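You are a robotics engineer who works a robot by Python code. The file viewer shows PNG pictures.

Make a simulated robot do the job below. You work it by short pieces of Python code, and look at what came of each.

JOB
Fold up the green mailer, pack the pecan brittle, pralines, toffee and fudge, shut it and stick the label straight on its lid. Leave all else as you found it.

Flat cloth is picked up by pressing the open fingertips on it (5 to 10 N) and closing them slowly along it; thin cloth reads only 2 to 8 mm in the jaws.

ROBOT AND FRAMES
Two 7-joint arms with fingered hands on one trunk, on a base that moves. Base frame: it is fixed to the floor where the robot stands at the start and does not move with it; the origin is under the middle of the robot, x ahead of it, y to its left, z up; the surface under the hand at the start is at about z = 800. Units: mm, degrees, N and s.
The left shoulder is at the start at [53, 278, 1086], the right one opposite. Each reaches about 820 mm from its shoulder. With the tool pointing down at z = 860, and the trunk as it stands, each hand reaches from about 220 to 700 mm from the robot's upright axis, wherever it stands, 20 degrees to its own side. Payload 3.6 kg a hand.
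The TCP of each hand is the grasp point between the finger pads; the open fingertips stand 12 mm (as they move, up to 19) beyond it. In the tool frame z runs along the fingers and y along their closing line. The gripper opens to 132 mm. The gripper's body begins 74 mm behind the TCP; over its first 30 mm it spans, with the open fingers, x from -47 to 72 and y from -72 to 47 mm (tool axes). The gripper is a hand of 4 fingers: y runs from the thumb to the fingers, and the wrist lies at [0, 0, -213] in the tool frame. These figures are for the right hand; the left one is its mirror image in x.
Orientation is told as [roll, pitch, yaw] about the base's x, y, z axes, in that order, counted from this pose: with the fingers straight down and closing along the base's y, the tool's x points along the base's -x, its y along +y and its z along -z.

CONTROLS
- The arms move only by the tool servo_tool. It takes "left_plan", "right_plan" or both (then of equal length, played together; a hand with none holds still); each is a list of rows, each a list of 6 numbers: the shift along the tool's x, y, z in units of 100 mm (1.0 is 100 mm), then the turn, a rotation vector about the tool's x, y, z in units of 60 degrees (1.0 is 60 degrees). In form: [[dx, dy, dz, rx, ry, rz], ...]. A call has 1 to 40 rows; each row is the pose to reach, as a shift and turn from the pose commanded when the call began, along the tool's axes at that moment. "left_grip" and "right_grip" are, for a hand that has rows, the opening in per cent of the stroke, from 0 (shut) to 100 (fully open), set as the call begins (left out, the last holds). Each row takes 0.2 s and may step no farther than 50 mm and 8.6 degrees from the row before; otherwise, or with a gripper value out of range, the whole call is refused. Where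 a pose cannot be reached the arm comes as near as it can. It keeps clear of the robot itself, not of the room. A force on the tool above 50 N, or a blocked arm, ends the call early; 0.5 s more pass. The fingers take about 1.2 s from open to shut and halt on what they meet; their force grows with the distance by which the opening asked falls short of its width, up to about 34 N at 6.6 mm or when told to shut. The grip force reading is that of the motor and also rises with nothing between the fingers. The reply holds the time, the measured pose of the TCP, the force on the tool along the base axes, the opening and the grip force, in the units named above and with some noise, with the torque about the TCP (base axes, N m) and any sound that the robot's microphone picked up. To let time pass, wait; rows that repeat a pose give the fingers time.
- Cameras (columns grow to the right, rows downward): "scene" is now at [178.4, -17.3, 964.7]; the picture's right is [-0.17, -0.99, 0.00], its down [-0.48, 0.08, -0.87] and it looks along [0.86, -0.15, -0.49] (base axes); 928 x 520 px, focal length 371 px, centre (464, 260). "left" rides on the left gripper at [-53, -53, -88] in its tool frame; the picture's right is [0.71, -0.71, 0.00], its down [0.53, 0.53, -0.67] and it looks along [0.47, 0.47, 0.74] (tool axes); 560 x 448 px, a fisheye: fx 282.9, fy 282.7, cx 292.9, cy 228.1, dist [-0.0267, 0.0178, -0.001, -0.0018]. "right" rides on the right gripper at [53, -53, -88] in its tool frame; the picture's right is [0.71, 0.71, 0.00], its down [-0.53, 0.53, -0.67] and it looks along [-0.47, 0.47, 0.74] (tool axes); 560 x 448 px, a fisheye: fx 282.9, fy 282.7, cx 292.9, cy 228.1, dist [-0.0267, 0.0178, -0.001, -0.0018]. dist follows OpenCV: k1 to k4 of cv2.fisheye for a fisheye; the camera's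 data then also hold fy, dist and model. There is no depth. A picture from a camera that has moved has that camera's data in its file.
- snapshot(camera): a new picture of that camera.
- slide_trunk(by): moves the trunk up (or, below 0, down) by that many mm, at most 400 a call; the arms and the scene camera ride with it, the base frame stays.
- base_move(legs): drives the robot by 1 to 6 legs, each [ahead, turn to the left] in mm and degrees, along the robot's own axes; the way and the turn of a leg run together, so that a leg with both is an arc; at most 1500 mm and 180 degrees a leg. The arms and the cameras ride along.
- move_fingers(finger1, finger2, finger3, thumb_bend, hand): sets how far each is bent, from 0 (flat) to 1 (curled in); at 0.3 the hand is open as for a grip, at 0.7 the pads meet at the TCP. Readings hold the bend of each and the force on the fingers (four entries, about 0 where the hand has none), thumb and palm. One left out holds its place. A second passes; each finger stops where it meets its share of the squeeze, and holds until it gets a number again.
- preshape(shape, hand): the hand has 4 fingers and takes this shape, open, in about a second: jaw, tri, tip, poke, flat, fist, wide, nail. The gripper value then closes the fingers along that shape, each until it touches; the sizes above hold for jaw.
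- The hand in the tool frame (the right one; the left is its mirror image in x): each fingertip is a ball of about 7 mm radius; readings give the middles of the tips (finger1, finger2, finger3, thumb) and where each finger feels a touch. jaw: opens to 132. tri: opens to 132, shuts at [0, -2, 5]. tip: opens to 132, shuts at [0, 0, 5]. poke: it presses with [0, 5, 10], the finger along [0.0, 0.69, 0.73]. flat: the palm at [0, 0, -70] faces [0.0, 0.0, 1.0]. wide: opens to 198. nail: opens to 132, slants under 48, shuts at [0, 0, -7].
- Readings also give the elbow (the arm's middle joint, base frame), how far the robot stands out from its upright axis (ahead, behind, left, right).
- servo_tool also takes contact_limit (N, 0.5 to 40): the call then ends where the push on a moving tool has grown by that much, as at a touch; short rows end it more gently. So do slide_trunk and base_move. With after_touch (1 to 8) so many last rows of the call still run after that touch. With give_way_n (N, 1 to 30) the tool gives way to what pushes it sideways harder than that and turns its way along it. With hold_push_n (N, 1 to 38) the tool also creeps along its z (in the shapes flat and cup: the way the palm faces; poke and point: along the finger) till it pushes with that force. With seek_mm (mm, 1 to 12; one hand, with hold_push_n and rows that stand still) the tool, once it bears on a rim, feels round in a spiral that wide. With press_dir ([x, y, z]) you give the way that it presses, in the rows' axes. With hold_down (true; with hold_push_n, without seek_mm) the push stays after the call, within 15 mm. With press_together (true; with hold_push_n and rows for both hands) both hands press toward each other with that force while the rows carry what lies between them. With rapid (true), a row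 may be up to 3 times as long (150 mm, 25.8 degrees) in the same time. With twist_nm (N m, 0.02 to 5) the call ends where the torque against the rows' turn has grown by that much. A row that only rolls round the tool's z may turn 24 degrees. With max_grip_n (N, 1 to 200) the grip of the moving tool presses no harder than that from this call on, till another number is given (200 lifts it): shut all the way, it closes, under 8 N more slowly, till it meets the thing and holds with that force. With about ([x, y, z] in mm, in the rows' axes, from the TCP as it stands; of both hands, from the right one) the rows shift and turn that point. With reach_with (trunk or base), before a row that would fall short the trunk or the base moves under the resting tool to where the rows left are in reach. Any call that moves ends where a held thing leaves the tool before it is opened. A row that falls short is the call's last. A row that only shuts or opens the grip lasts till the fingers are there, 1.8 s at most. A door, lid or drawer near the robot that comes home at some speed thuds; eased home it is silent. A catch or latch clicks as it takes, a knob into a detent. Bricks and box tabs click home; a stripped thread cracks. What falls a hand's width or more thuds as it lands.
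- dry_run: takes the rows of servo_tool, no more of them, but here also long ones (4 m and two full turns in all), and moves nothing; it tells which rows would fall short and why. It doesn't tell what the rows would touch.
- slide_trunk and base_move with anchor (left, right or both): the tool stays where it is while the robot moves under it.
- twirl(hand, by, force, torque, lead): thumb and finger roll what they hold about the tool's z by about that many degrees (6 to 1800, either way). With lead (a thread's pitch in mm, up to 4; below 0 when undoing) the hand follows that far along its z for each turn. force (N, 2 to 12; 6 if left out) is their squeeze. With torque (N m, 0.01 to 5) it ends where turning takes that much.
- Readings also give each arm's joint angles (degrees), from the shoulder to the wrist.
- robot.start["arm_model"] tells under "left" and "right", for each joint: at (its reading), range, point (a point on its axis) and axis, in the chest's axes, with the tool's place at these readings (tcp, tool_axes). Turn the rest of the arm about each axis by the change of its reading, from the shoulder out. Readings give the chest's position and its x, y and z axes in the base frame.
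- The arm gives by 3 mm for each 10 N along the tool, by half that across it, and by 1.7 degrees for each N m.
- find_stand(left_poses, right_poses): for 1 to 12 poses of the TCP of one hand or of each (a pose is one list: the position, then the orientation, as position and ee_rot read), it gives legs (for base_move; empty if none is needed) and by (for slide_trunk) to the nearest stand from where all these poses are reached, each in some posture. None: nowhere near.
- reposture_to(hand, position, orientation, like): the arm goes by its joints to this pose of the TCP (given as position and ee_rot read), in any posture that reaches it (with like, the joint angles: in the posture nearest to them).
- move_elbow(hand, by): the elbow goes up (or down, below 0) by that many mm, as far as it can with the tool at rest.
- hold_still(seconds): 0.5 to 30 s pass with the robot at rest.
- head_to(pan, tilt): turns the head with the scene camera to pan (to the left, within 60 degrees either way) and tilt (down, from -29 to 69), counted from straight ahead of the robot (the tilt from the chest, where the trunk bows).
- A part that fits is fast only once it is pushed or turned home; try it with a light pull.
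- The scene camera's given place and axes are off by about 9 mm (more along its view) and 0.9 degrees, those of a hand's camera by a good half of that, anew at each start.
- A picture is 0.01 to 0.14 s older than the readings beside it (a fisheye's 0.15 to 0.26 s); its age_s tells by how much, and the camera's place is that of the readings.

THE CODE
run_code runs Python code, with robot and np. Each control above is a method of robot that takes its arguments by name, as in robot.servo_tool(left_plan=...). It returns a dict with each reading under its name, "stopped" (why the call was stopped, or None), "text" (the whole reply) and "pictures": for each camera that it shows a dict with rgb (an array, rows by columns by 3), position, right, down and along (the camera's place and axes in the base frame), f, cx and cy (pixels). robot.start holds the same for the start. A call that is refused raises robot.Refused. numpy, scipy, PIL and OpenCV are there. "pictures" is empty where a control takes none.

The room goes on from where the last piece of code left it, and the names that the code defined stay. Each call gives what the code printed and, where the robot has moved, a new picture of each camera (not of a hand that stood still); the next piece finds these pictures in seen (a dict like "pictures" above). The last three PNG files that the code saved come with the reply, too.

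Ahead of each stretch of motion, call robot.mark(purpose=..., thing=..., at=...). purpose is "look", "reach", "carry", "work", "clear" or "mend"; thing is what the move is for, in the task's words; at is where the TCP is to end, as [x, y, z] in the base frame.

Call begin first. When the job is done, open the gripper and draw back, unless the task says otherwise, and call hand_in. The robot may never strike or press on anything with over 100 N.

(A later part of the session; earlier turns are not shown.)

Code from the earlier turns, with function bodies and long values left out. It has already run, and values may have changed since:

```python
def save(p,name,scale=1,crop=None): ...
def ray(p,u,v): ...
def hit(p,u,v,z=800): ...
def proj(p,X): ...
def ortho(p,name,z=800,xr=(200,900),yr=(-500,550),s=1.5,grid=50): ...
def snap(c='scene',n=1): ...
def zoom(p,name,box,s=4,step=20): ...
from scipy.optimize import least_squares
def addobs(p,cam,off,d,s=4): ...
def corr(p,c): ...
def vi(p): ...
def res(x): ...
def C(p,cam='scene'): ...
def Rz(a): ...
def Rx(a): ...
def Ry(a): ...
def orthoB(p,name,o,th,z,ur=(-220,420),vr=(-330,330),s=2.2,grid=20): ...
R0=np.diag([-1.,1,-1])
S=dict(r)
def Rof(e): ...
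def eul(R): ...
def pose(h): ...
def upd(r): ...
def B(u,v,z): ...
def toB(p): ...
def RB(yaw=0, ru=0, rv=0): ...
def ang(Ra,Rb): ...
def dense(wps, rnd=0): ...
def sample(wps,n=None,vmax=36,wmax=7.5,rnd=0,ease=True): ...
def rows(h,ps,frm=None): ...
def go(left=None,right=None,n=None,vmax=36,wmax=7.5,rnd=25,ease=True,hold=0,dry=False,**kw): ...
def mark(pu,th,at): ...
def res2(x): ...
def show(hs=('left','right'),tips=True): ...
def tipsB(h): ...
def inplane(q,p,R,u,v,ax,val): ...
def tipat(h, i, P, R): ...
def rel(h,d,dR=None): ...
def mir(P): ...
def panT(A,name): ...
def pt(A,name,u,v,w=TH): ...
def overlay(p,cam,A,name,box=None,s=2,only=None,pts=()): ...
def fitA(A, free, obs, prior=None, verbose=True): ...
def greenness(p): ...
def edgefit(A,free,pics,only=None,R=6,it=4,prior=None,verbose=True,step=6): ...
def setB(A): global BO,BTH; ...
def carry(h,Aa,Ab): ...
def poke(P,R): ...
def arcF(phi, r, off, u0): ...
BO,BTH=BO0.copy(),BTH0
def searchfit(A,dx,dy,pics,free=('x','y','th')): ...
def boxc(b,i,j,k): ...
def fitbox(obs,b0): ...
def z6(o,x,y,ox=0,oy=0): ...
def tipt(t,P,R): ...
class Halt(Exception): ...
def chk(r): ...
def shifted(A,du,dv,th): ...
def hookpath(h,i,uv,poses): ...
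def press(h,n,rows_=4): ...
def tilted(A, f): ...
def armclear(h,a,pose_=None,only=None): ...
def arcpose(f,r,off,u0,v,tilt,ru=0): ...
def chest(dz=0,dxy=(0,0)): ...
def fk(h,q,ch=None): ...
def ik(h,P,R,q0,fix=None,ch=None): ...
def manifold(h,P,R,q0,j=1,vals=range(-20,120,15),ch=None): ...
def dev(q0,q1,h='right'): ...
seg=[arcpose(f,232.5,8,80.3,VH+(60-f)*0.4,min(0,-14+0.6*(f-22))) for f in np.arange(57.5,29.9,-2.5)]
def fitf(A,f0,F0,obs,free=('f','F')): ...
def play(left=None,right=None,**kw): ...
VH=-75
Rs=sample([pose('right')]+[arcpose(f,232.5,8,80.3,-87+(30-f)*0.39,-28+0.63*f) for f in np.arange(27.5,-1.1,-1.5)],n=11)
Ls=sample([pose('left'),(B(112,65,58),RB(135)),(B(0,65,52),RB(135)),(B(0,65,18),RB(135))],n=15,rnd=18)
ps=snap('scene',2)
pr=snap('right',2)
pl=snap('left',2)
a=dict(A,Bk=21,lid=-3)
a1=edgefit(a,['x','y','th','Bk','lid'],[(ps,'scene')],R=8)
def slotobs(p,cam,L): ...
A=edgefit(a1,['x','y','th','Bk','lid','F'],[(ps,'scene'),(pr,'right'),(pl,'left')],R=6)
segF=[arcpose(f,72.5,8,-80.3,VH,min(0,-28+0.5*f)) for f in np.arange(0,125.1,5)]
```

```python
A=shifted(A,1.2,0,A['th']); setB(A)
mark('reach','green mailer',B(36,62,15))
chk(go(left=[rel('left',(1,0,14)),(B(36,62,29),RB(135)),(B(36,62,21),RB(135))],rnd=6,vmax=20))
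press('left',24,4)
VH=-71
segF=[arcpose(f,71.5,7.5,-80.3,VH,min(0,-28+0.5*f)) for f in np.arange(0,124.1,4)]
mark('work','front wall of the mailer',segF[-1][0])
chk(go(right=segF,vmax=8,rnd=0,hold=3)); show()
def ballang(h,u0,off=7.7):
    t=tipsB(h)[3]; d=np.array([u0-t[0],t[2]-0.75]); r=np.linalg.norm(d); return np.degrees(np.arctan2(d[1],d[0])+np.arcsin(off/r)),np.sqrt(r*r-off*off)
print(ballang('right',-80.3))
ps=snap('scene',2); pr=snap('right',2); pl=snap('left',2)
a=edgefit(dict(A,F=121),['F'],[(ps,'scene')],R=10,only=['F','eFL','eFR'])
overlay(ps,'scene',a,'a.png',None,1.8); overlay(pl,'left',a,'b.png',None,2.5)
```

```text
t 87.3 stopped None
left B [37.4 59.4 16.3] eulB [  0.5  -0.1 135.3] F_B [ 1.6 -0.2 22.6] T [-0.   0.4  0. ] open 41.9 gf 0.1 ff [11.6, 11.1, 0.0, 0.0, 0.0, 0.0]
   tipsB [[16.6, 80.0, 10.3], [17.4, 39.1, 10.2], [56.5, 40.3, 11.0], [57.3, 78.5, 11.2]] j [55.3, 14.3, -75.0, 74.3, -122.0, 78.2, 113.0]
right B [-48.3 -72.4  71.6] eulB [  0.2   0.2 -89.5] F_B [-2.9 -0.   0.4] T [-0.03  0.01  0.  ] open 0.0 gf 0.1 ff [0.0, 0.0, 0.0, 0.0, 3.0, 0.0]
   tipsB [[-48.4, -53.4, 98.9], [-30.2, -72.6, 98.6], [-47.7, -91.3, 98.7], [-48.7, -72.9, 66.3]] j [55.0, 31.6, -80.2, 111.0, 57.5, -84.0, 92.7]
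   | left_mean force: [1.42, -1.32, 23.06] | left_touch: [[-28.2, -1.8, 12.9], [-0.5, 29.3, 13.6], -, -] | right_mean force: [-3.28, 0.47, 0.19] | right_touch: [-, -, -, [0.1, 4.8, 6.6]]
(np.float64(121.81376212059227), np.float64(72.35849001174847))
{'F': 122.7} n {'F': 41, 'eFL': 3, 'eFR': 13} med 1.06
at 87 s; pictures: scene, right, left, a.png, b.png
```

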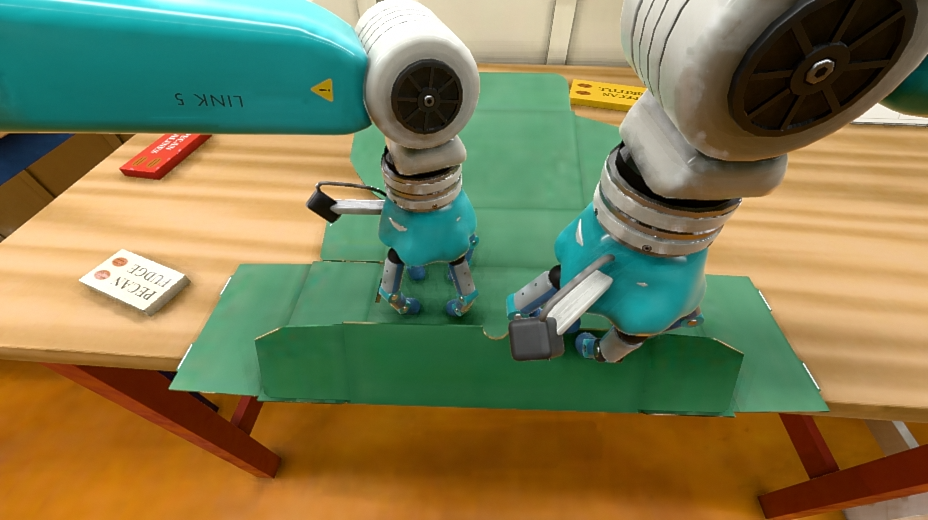

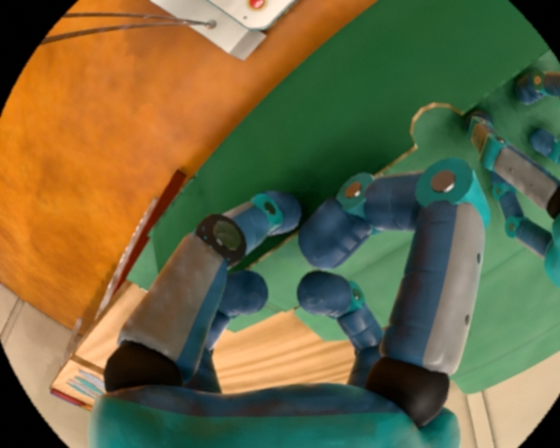

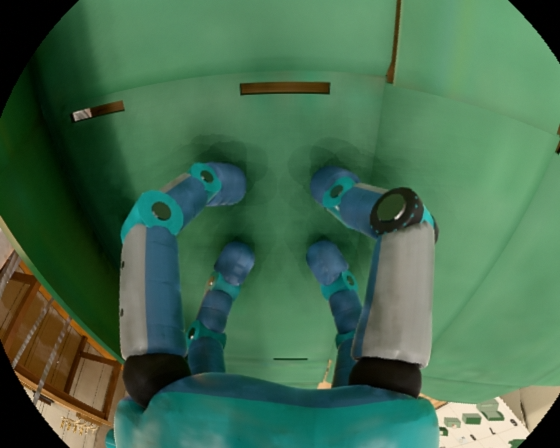

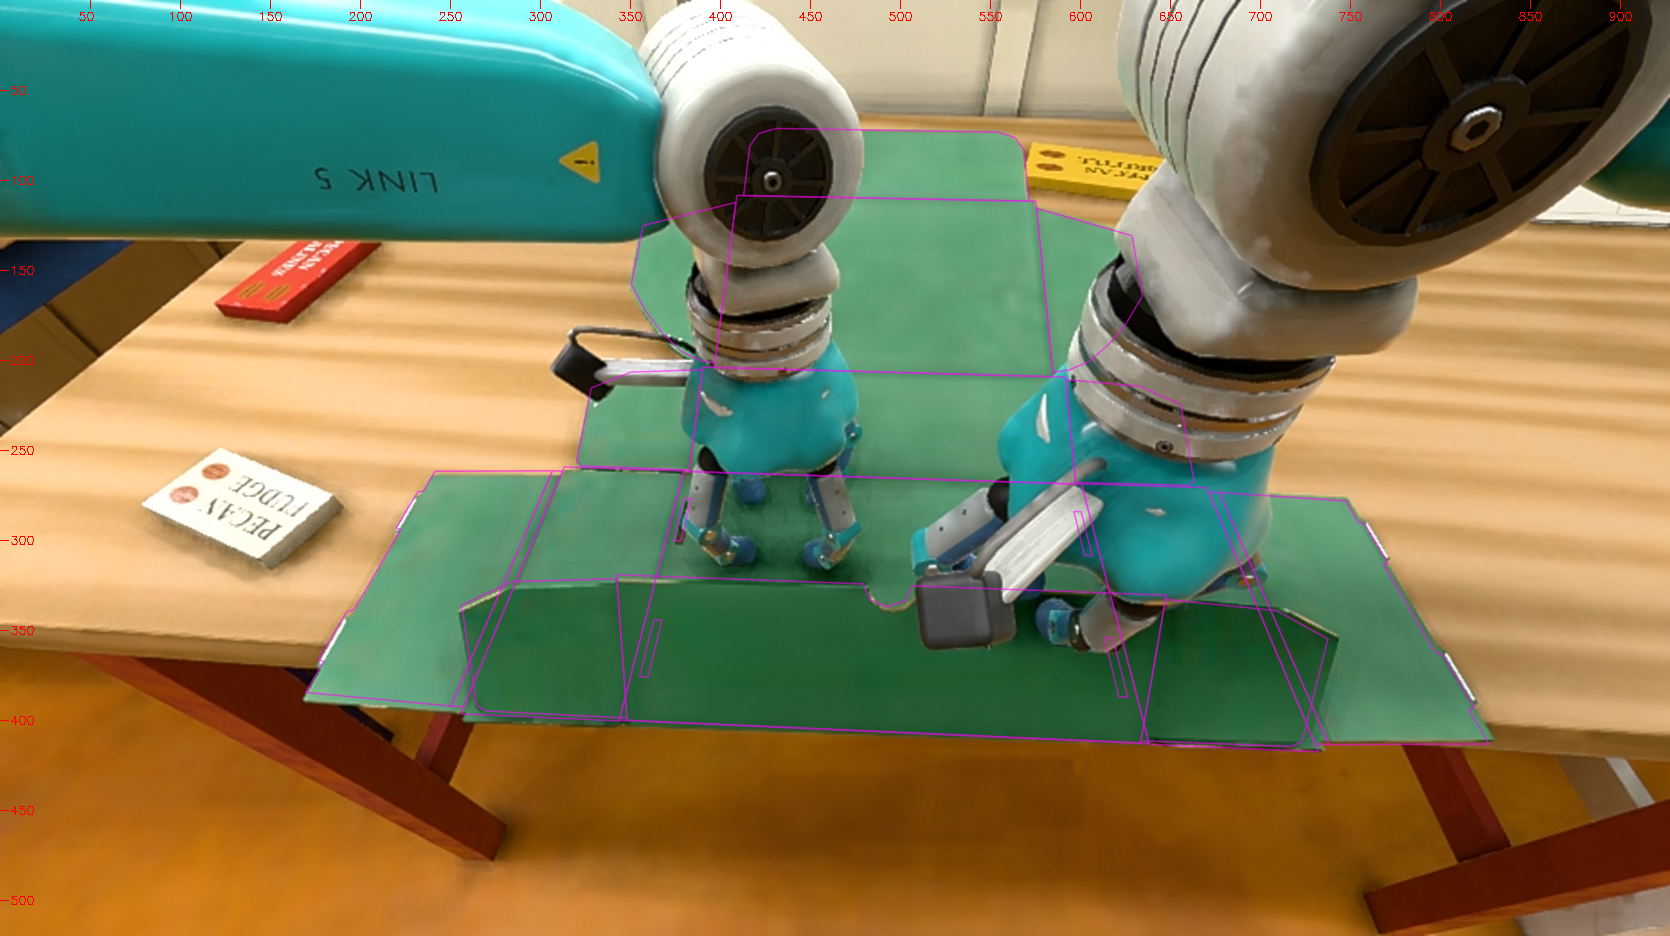

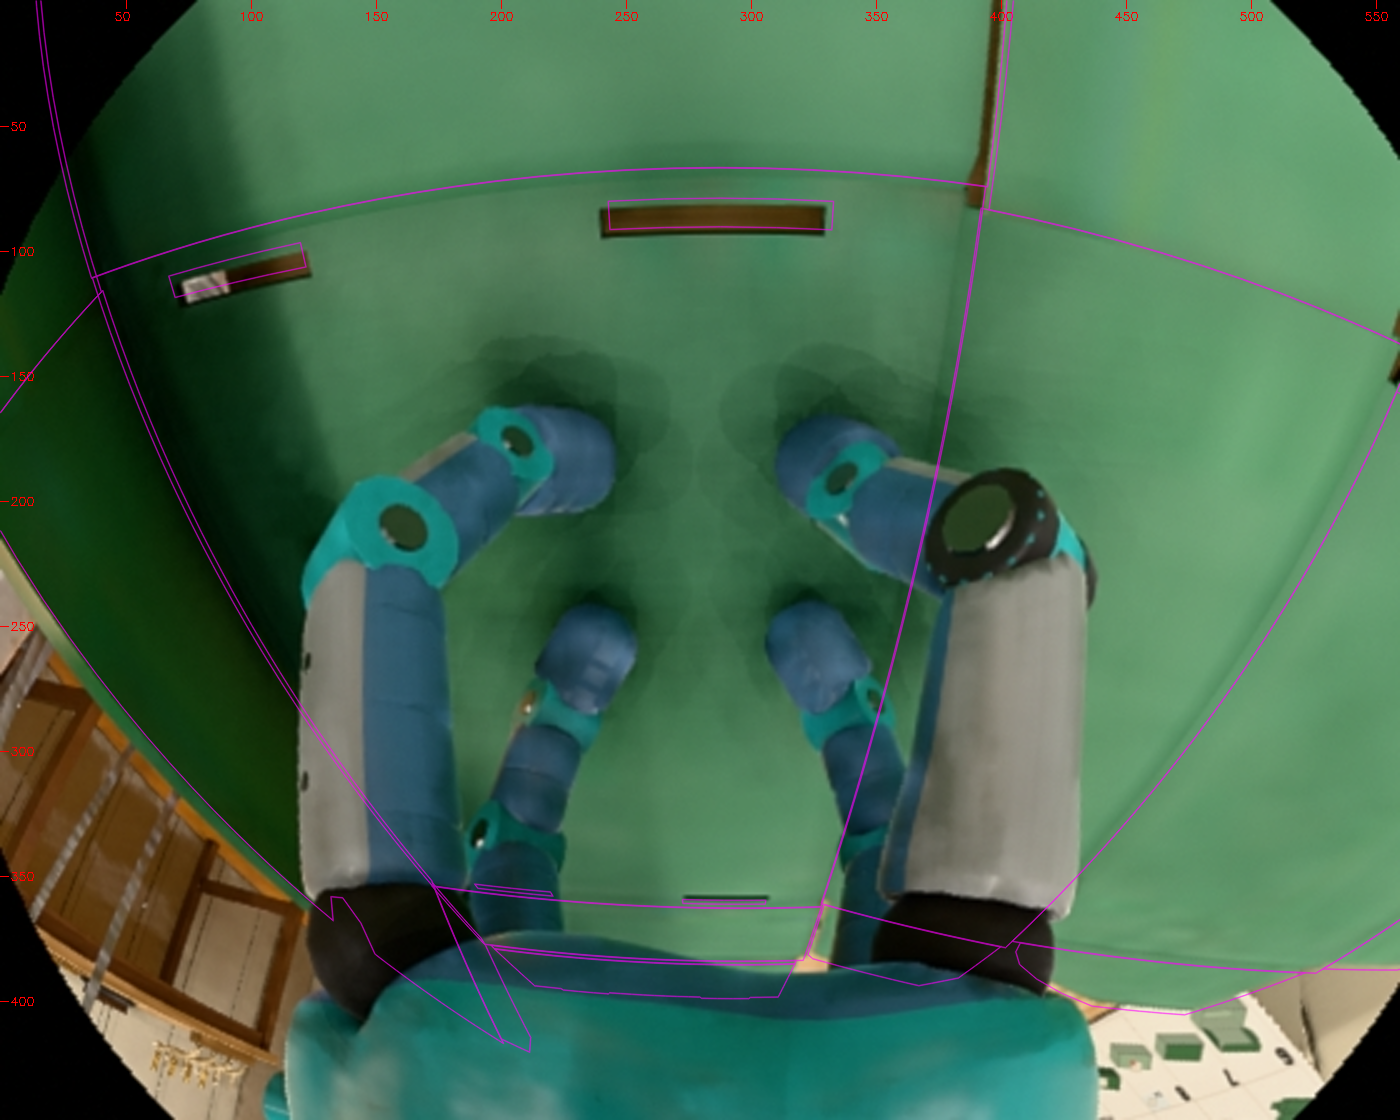

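```python
segF=[arcpose(f,71.5,7.5,-80.3,VH,min(0,-28+0.5*f)) for f in np.arange(120,75.9,-4)]
mark('work','front wall of the mailer',segF[-1][0])
chk(go(right=segF,vmax=10,rnd=0,hold=2)); show()
print(ballang('right',-80.3))
ps=snap('scene',2); pr=snap('right',2); pl=snap('left',2)
A=edgefit(dict(A,F=90),['x','y','th'],[(ps,'scene')],R=6,only=['IL','IR','tuck','dR'])
a=dict(A,F=88)
overlay(ps,'scene',a,'a.png',None,1.8); overlay(pl,'left',a,'b.png',None,2.5); overlay(pr,'right',a,'c.png',None,2.5)
```

```text
t 89.5 stopped None
left B [36.5 59.3 15.8] eulB [  0.2  -0.3 135.2] F_B [-0.6 -1.2 23.9] T [-0.03  0.33 -0.01] open 41.9 gf 0.0 ff [8.7, 11.9, 0.0, 0.0, 2.4, 0.1]
   tipsB [[17.0, 78.6, 10.7], [16.7, 39.4, 10.7], [55.6, 40.2, 10.4], [56.4, 78.4, 10.8]] j [55.3, 14.3, -75.1, 74.6, -122.1, 78.3, 113.0]
right B [-104.2  -69.7   74.4] eulB [  0.2   0.  -90.4] F_B [-0.3  0.1  0.2] T [-0.01  0.02  0.01] open 0.0 gf 0.1 ff [0.0, 0.0, 0.0, 0.0, 0.4, 0.0]
   tipsB [[-104.0, -50.6, 101.6], [-86.1, -70.0, 101.4], [-103.8, -88.5, 101.6], [-104.2, -69.1, 68.9]] j [53.2, 30.2, -83.3, 119.6, 53.6, -88.0, 103.1]
   | left_mean force: [-0.92, -0.38, 23.0] | left_touch: [[-26.5, -0.8, 12.9], [1.0, 26.4, 12.9], -, [0.3, -30.0, 13.2]] | right_mean force: [-0.36, 0.2, 0.15] | right_touch: [-, -, -, [-0.5, 4.5, 6.0]]
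(np.float64(76.80739459316136), np.float64(71.8023490227001))
{'x': 257.9, 'y': -61.8, 'th': -10.3} n {'IL': 39, 'IR': 19, 'dR': 34, 'tuck': 30} med 0.67
at 90 s; pictures: scene, right, a.png, b.png, c.png
```

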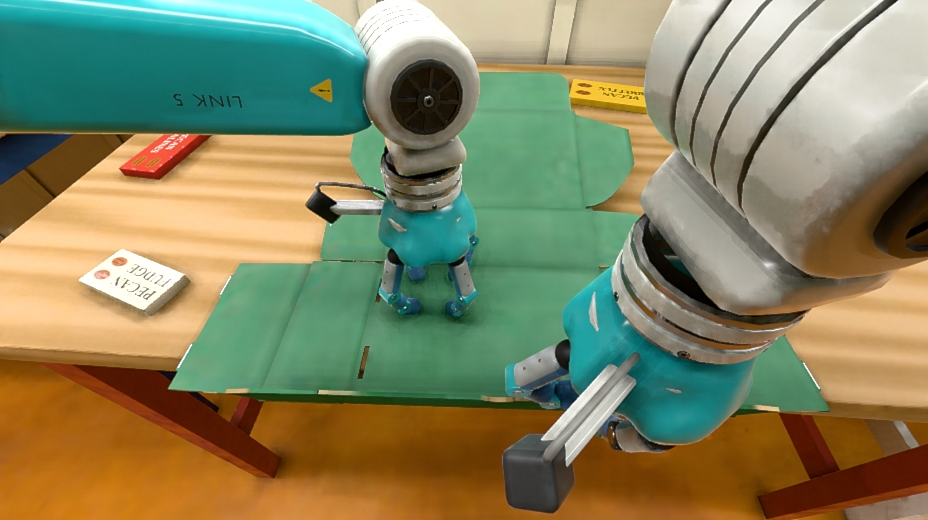

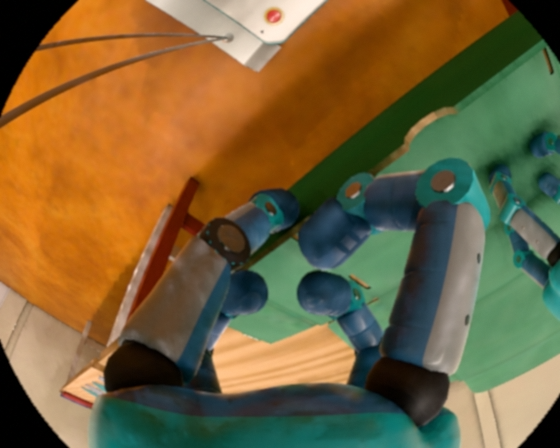

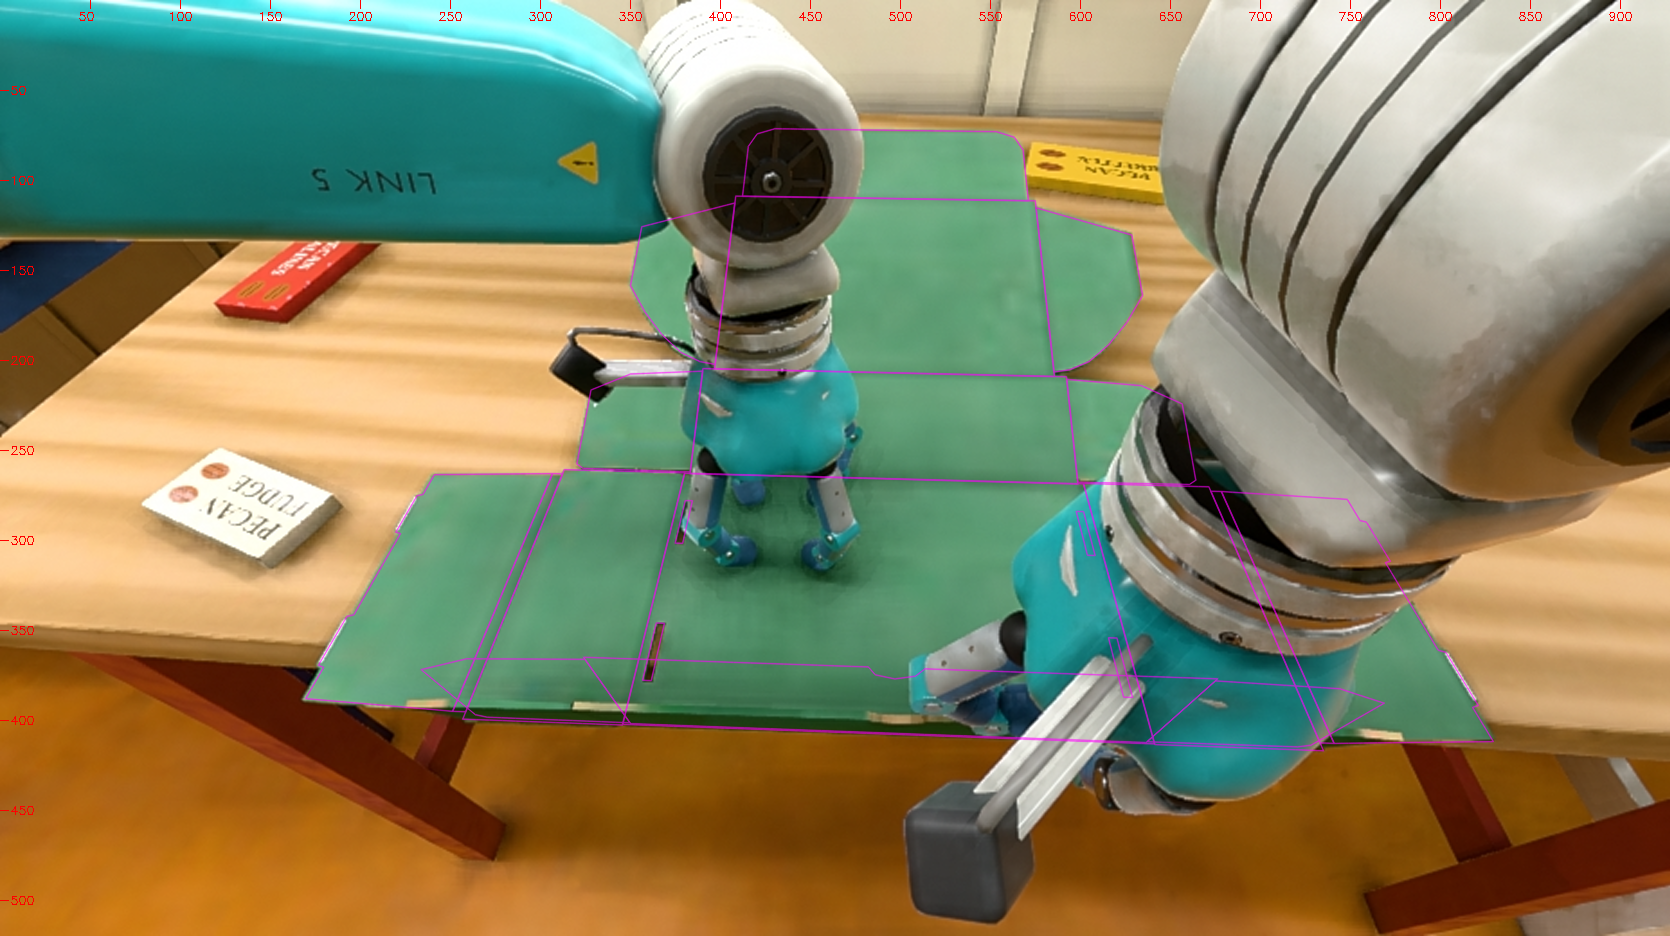

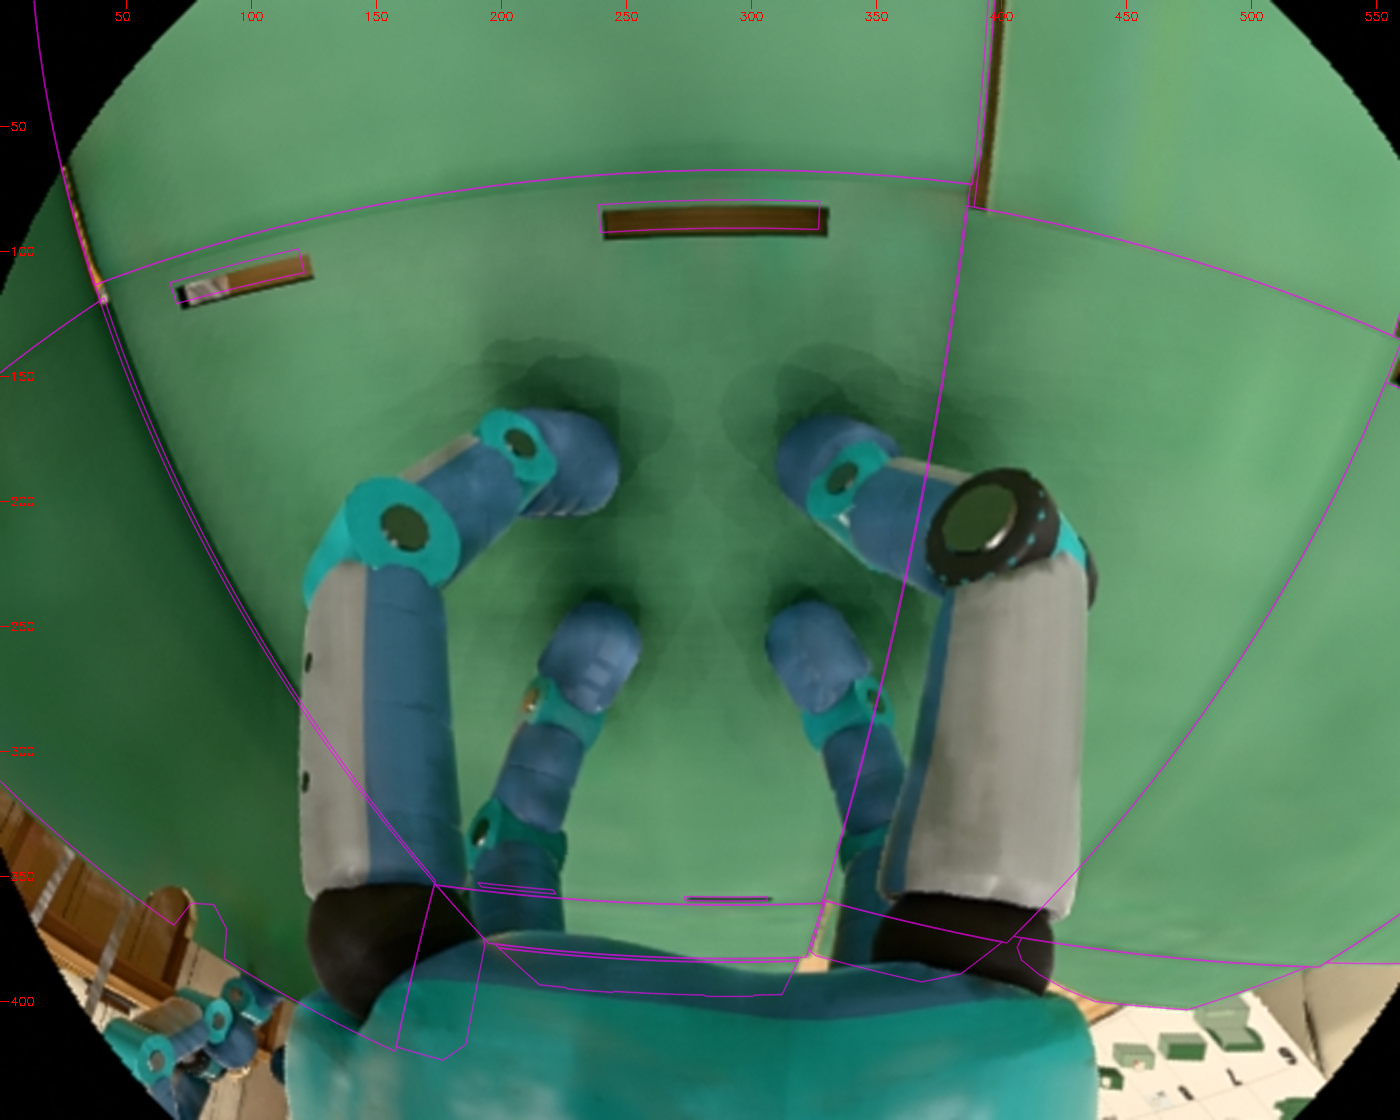

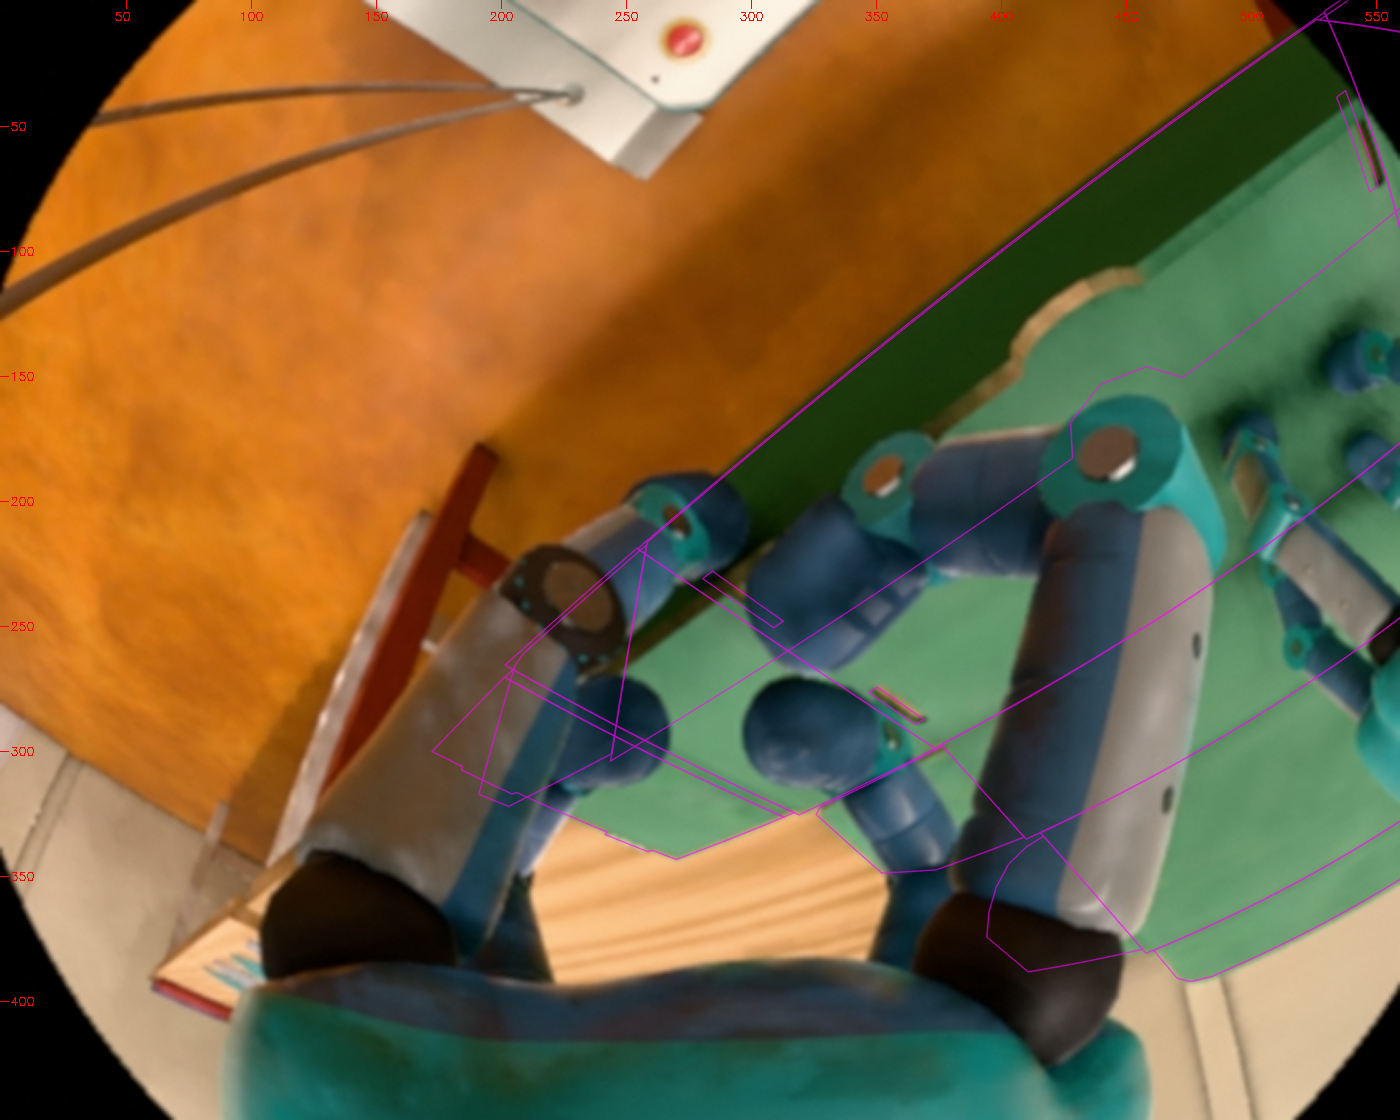

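```python
A=shifted(A,1.0,-0.5,A['th']); setB(A)
def vF(f): return -70-10*min(1,max(0,(f-78)/40))
segF=[arcpose(f,71.5,7.5,-80.3,vF(f),0) for f in np.arange(80,151.1,3.55)]
mark('work','front wall of the mailer',segF[-1][0])
chk(go(right=segF,vmax=9,rnd=0,hold=3)); show(); print(ballang('right',-80.3))
psF=snap('scene',2)
segF=[arcpose(f,71.5,7.5,-80.3,-80,0) for f in np.arange(147,81.9,-5)]
chk(go(right=segF,vmax=12,rnd=0,hold=2)); show(); print(ballang('right',-80.3))
ps=snap('scene',2); pr=snap('right',2); pl=snap('left',2)
a=dict(A,F=90)
overlay(psF,'scene',dict(A,F=148),'c.png',(150,250,850,450),2.2)
overlay(ps,'scene',a,'a.png',None,1.8); overlay(pl,'left',a,'b.png',None,2.5)
```

```text
t 93.4 stopped None
left B [36.8 61.  16.3] eulB [ -0.1   0.3 134.9] F_B [ 1.2 -0.7 24.1] T [-0.09  0.26  0.03] open 41.2 gf 0.0 ff [9.1, 10.8, 3.8, 0.1, 0.4, 0.0]
   tipsB [[17.3, 80.2, 10.9], [15.5, 40.4, 10.6], [56.7, 41.5, 10.0], [56.4, 80.6, 10.8]] j [55.2, 14.5, -75.2, 74.8, -122.6, 77.9, 113.3]
right B [-27.8 -78.7  55. ] eulB [ -0.6   0.  -89.8] F_B [-11.9  -1.7  18.3] T [-0.07  0.2   0.01] open 0.0 gf 0.1 ff [0.0, 0.0, 0.1, 0.1, 22.3, 0.1]
   tipsB [[-27.3, -59.6, 82.2], [-9.3, -78.8, 81.7], [-26.8, -97.5, 82.2], [-28.0, -78.5, 48.6]] j [54.8, 32.4, -80.1, 105.3, 59.1, -80.9, 86.9]
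   | left_mean force: [0.29, -0.89, 24.44] | left_touch: [[-26.2, -0.4, 13.6], [-1.4, 28.9, 12.4], [26.9, 0.1, 13.2], -] | right_mean force: [-11.86, 0.45, 18.44] | right_touch: [-, -, -, [-0.5, -1.7, 14.5]]
(np.float64(143.75603877498972), np.float64(70.43404240915203))
t 96.3 stopped None
left B [36.6 60.6 15.3] eulB [  0.5   0.3 134.7] F_B [-2.  -2.5 23.5] T [-0.19  0.3  -0.06] open 43.1 gf 0.0 ff [5.4, 13.7, 3.2, 0.1, 2.1, 0.1]
   tipsB [[17.6, 80.4, 11.1], [16.0, 40.3, 9.0], [56.8, 40.7, 10.5], [57.5, 79.8, 10.1]] j [55.1, 14.6, -75.0, 74.9, -122.2, 77.8, 113.0]
right B [-93.7 -80.4  69.1] eulB [  0.3  -0.3 -90.1] F_B [-0.4 -0.1  0.1] T [-0.    0.01 -0.02] open 0.0 gf 0.1 ff [0.0, 0.1, 0.0, 0.0, 0.8, 0.0]
   tipsB [[-93.6, -61.2, 96.2], [-75.7, -80.6, 96.1], [-93.3, -99.1, 96.4], [-93.9, -80.3, 62.7]] j [52.6, 32.9, -83.0, 119.1, 53.5, -86.4, 99.6]
   | left_mean force: [-1.53, -0.51, 24.42] | left_touch: [[-26.8, -2.5, 13.6], [-0.7, 27.6, 13.3], [27.3, -2.0, 12.7], [-1.2, -29.5, 12.8]] | right_mean force: [-0.49, 0.07, -0.09] | right_touch: [-, -, -, [-0.4, 5.2, 5.0]]
(np.float64(84.6056595280542), np.float64(62.95075067493399))
at 96 s; pictures: scene, right, c.png, a.png, b.png
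```

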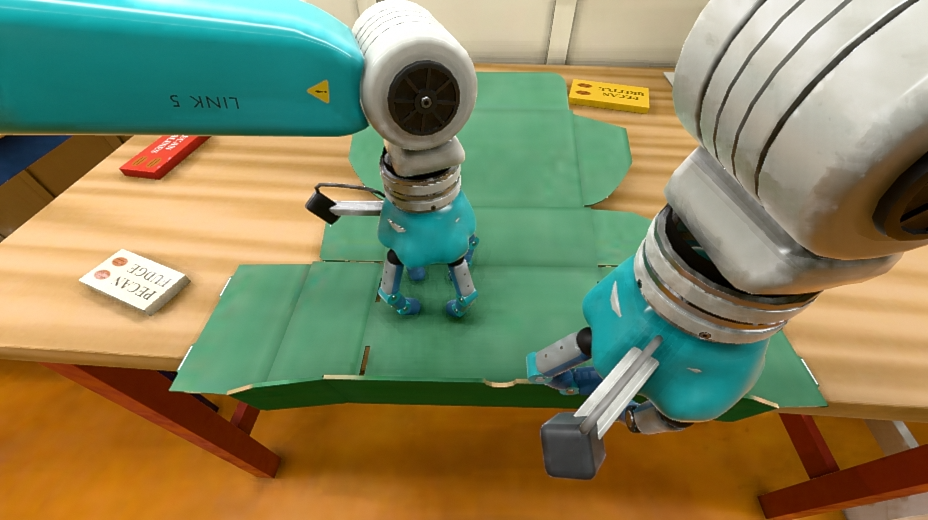

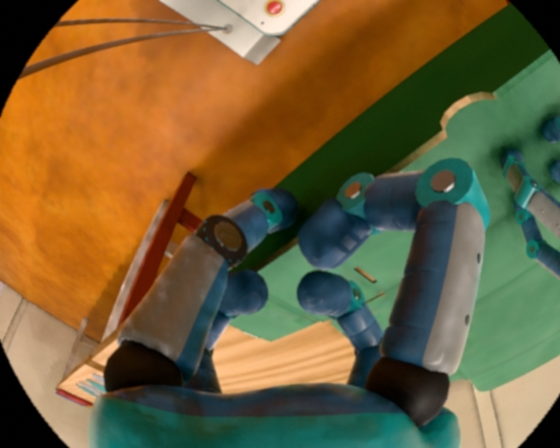

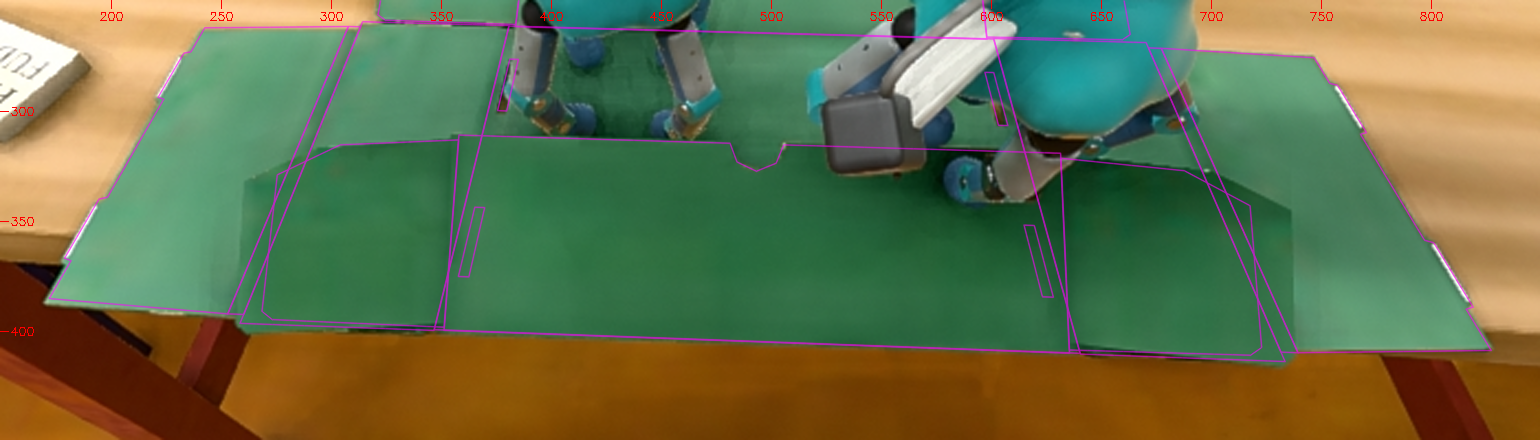

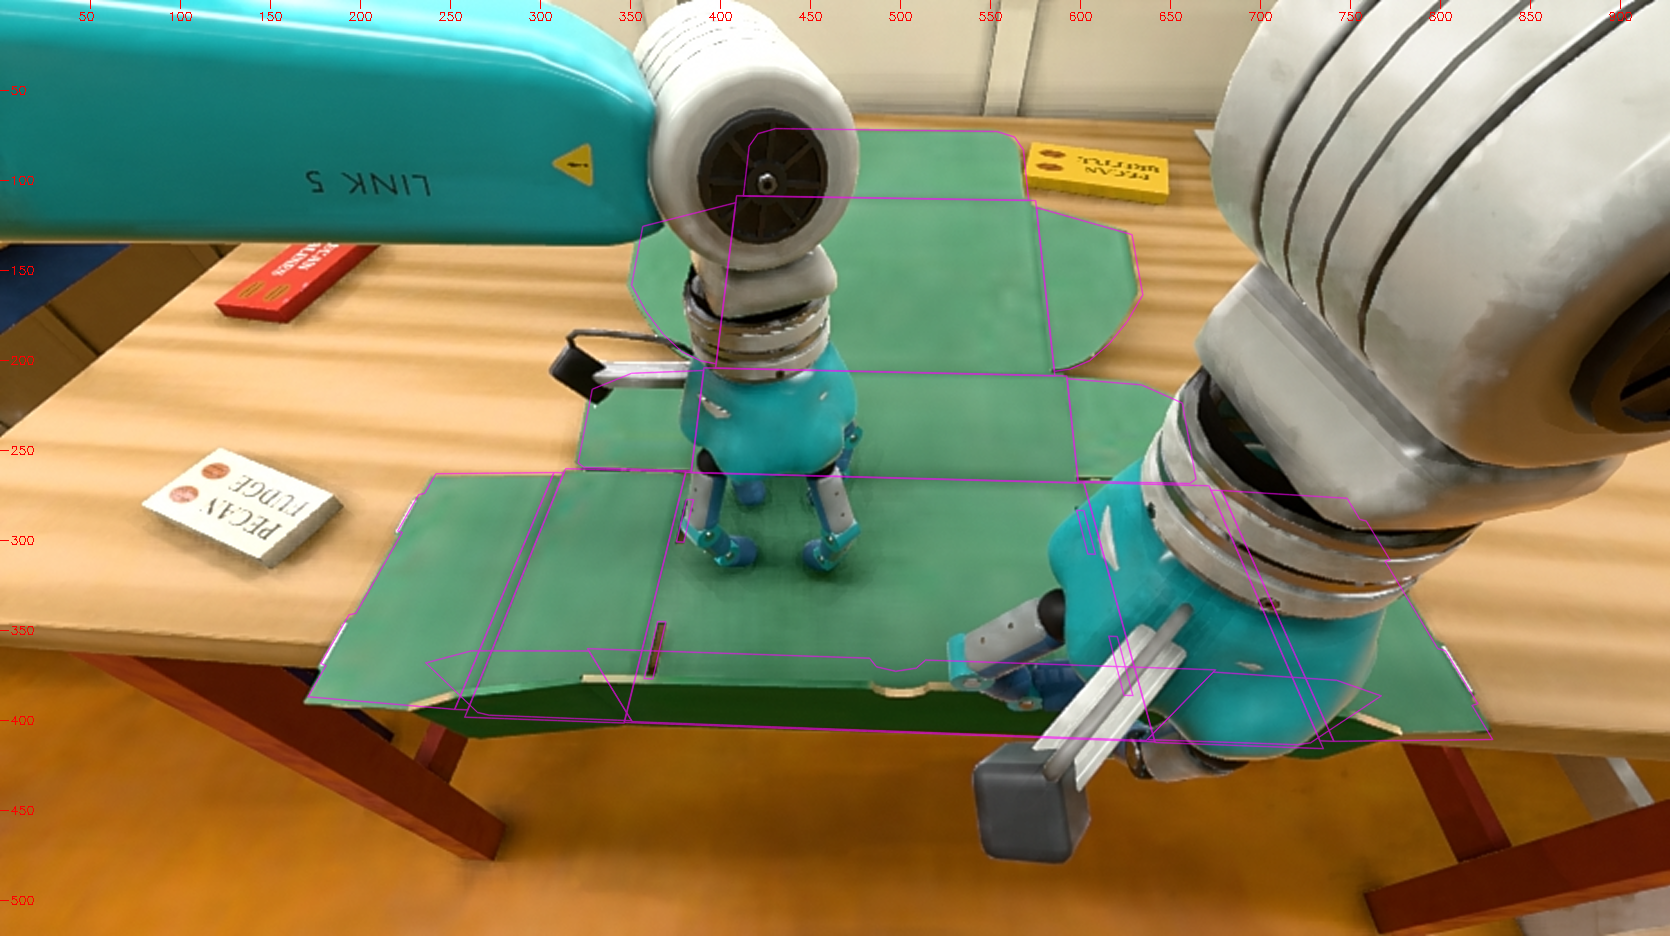

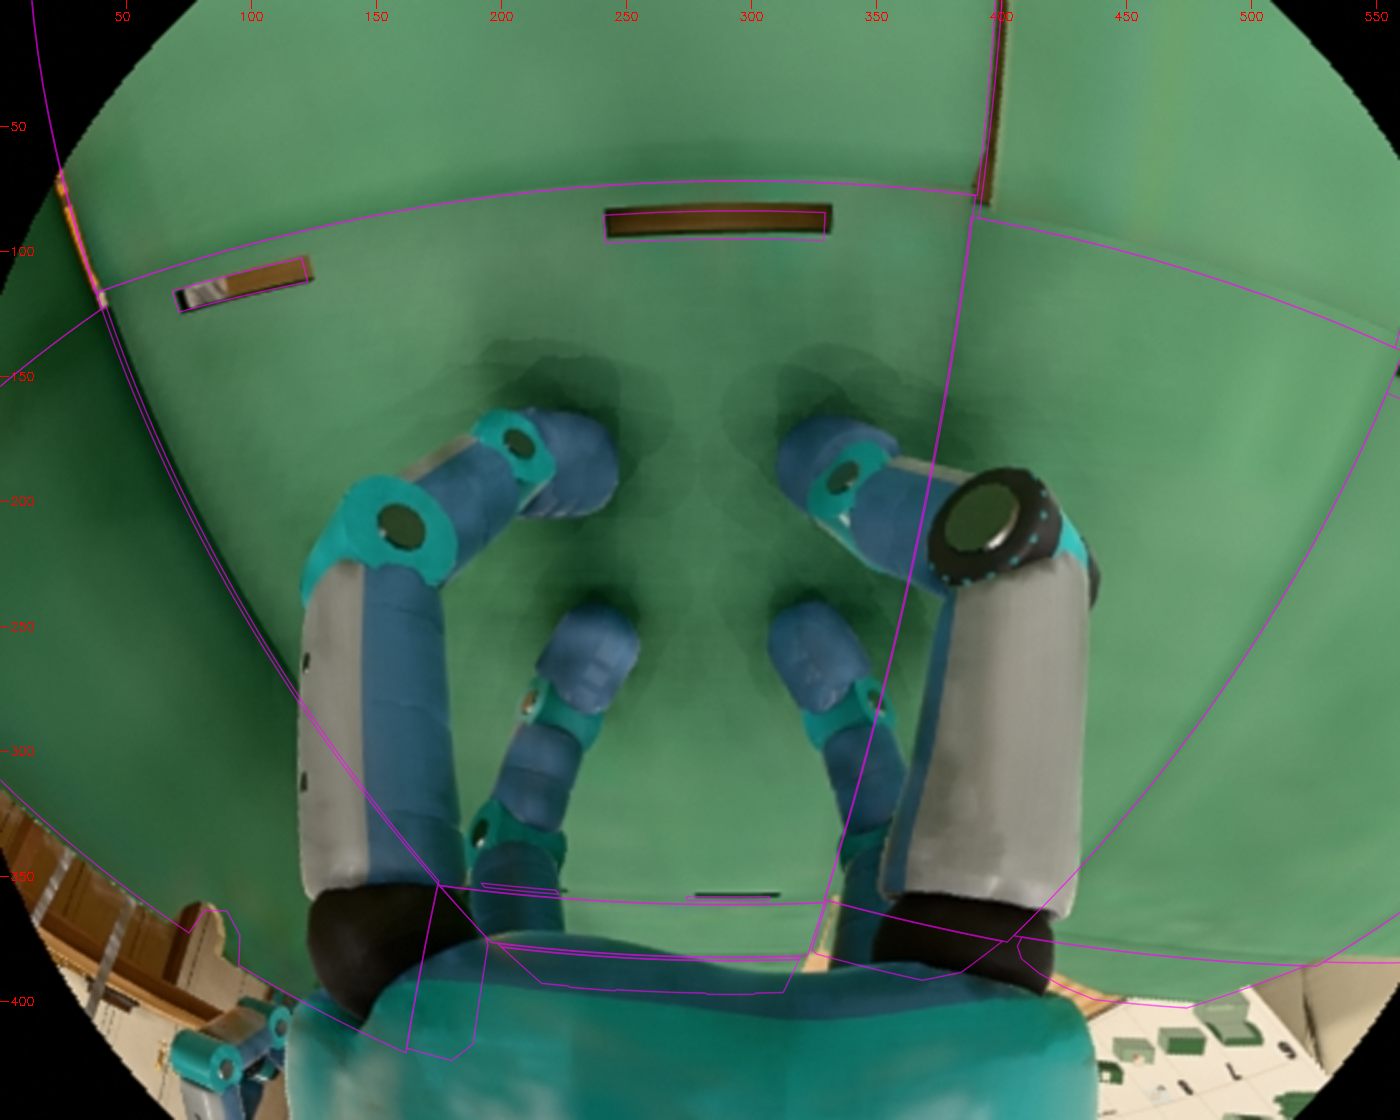

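```python
A=edgefit(dict(A,F=84,Bk=20.8,lid=-2.9),['x','y','th'],[(ps,'scene')],R=6,only=['IL','IR','tuck','dR'])
A=shifted(A,1.0,0,A['th']); A.update(F=79,eFL=-9,eFR=-9); setB(A)
def lidstate(bk):
    f=min(1,max(0,(bk-21)/36)); return dict(A,Bk=bk,lid=-2.9+16*f,dR=11*f)
def lidpose(bk,r=None,v=-175,dw=0):
    r=r or 197-9*min(1,(bk-21)/50)
    return poke(pt(lidstate(bk),'dR',80.3+r,v,-7.3-dw),RB(0,40,-17*max(0,1-(bk-21)/45)))
app=[rel('right',(-12,-4,8)),poke(B(-100,-130,112),RB(-75,5,0)),poke(B(120,-260,110),RB(-15,30,-12)),lidpose(21,v=-215,dw=5),lidpose(21,v=-198,dw=5)]
arc=[lidpose(21,dw=5)]+[lidpose(b) for b in np.arange(21,135,4)]
print(go(right=app+arc,dry=True,rnd=0))
print(toB(arc[0][0]),toB(arc[-1][0]))
q=np.array(S['right_joint angles'],float)
for P,R in app+arc[::5]:
    q,e=ik('right',P,R,q); print(q.round(0),round(e,1),toB(fk('right',q)[2][3]).round(0))
Lw=[rel('left',(0,4,18)),(B(15,256,36),RB(135)),(B(15,256,20),RB(135))]
print(go(left=Lw,dry=True))
```

```text
{'x': 259.6, 'y': -63.0, 'th': -9.6} n {'IL': 39, 'IR': 18, 'dR': 34, 'tuck': 30} med 0.55
right hand would fall short: row 18, 19 (row 18: the arm is stretched; short by 11.0 mm and 1.0 degrees; another posture of the arm reaches the last pose; with reach_with the robot looks for a place from which the rows are in reach)
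right fingertips at the last pose, as now bent (base frame): [[144.0, -244.0, 941.0], [166.0, -232.0, 953.0], [182.0, -250.0, 941.0], [167.0, -227.0, 915.0]]
[ 268.61 -179.41   57.72] [ -66.56 -179.85  120.9 ]
[ 52.  34. -83. 122.  53. -88. 101.] 0.0 [ -80. -368.  320.]
[ 54.  49. -80. 133.  59. -81.  82.] 0.0 [ -92. -436.  367.]
[ 44.  65. -63.  91.  99. -47. -54.] 0.0 [-154. -509.  394.]
[  60.   24.  -64.   11.  130.  -59. -122.] 9.5 [ -49. -308.  344.]
[  61.   23.  -68.   11.  134.  -58. -122.] 7.9 [ -48. -300.  344.]
[  61.   21.  -71.   11.  136.  -56. -120.] 6.3 [ -47. -289.  344.]
[ 64.  43. -79.  53. 133. -50. -95.] 0.0 [ -56. -395.  396.]
[ 68.  58. -85.  80. 131. -47. -77.] 0.0 [ -82. -455.  450.]
[ 69.  67. -88.  97. 128. -42. -69.] 0.0 [-108. -486.  474.]
[ 69.  74. -92. 112. 122. -34. -62.] 0.0 [-135. -510.  487.]
[ 67.  77. -99. 122. 111. -25. -55.] 0.0 [-151. -521.  485.]
every row is in reach
left fingertips at the last pose, as now bent (base frame): [[302.0, 213.0, 806.0], [294.0, 174.0, 805.0], [334.0, 168.0, 806.0], [341.0, 207.0, 806.0]]
at 96 s; pictures: scene
```

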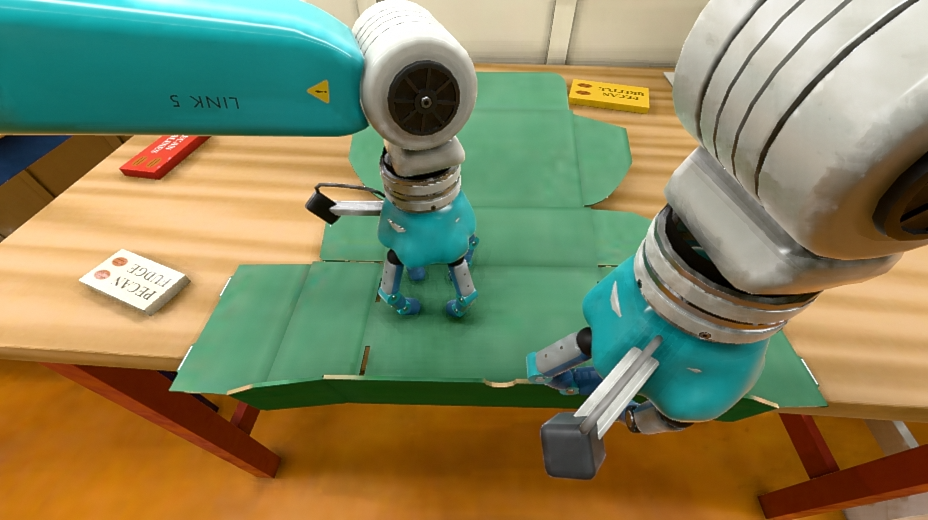

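```python
def RT(yaw,tilt,roll=0): return Rz(BTH+yaw)@Rx(tilt)@Ry(roll)@R0   # lean along the poking finger's direction
def lidpose(bk,r=None,v=-175,dw=0):
    r=r or 194-6*min(1,(bk-21)/50)
    return poke(pt(lidstate(bk),'dR',80.3+r,v,-7.3-dw),RT(-35*max(0,1-(bk-21)/60),42))
app=[rel('right',(-12,-4,8)),poke(B(-100,-130,116),RB(-80,5,0)),poke(B(120,-240,110),RT(-45,32)),lidpose(21,r=185,v=-215,dw=5),lidpose(21,r=188,v=-200,dw=5)]
arc=[lidpose(21,dw=5)]+[lidpose(b) for b in np.arange(21,135,4)]
t=go(right=app+arc,dry=True,rnd=0); print(t)
if t.startswith('every'):
    Rs=sample([pose('right')]+app,rnd=16,vmax=32)
    Ls=[pose('left')]*3+sample([pose('left')]+Lw,n=len(Rs)-3,rnd=10)
    mark('reach','lid of the mailer',app[-1][0])
    chk(play(left=Ls,right=Rs,left_grip=36)); press('left',24); show(); print(toB(S['left_elbow']))
    ps=snap('scene',2); pr=snap('right',2); pl=snap('left',2)
    A=edgefit(A,['x','y','th','Bk','lid'],[(ps,'scene')],R=6,only=['IL','IR','tuck','dR','dL','eBL','eBR'])
    overlay(ps,'scene',A,'a.png',None,1.8); overlay(pr,'right',A,'b.png',None,2.5); overlay(pl,'left',A,'c.png',None,2.5)
```

```text
every row is in reach
right fingertips at the last pose, as now bent (base frame): [[144.0, -244.0, 940.0], [165.0, -234.0, 953.0], [182.0, -251.0, 940.0], [167.0, -226.0, 915.0]]
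t 102.0 stopped None
left B [ 16.2 258.6  15. ] eulB [ -0.5  -0.1 135.1] F_B [-2.5  2.9 23.4] T [-0.23  0.23 -0.01] open 47.9 gf 0.0 ff [5.5, 11.8, 6.4, 0.1, 0.0, 0.0]
   tipsB [[-6.1, 280.3, 10.2], [-5.0, 236.9, 9.6], [37.6, 237.6, 9.1], [38.6, 280.4, 10.2]] j [45.7, 45.8, -72.8, 97.5, -121.1, 73.2, 105.6]
right B [ 259.5 -205.3   57.1] eulB [ 42.   -0.1 -35.1] F_B [0.3 0.5 0.4] T [0.01 0.01 0.02] open 0.0 gf 0.2 ff [0.0, 0.1, 0.0, 0.0, 0.0, 0.0]
   tipsB [[233.4, -209.1, 77.4], [257.0, -209.1, 89.3], [264.6, -230.6, 77.7], [261.3, -202.0, 52.9]] j [52.1, 37.5, -65.2, 48.1, 112.7, -36.6, -59.3]
   | left_mean force: [-1.57, 1.78, 20.58] | left_touch: [[-31.0, 1.3, 12.6], [-0.3, 28.5, 12.2], [29.0, 1.0, 12.9], -] | right_mean force: [0.01, -0.05, -0.07]
[-137.27  482.06  327.5 ]
{'x': 259.0, 'y': -62.7, 'th': -9.5, 'Bk': 20.7, 'lid': -2.7} n {'IL': 30, 'IR': 43, 'dL': 34, 'dR': 34, 'eBL': 21, 'eBR': 21, 'tuck': 54} med 0.3
at 102 s; pictures: scene, right, left, a.png, b.png, c.png
```

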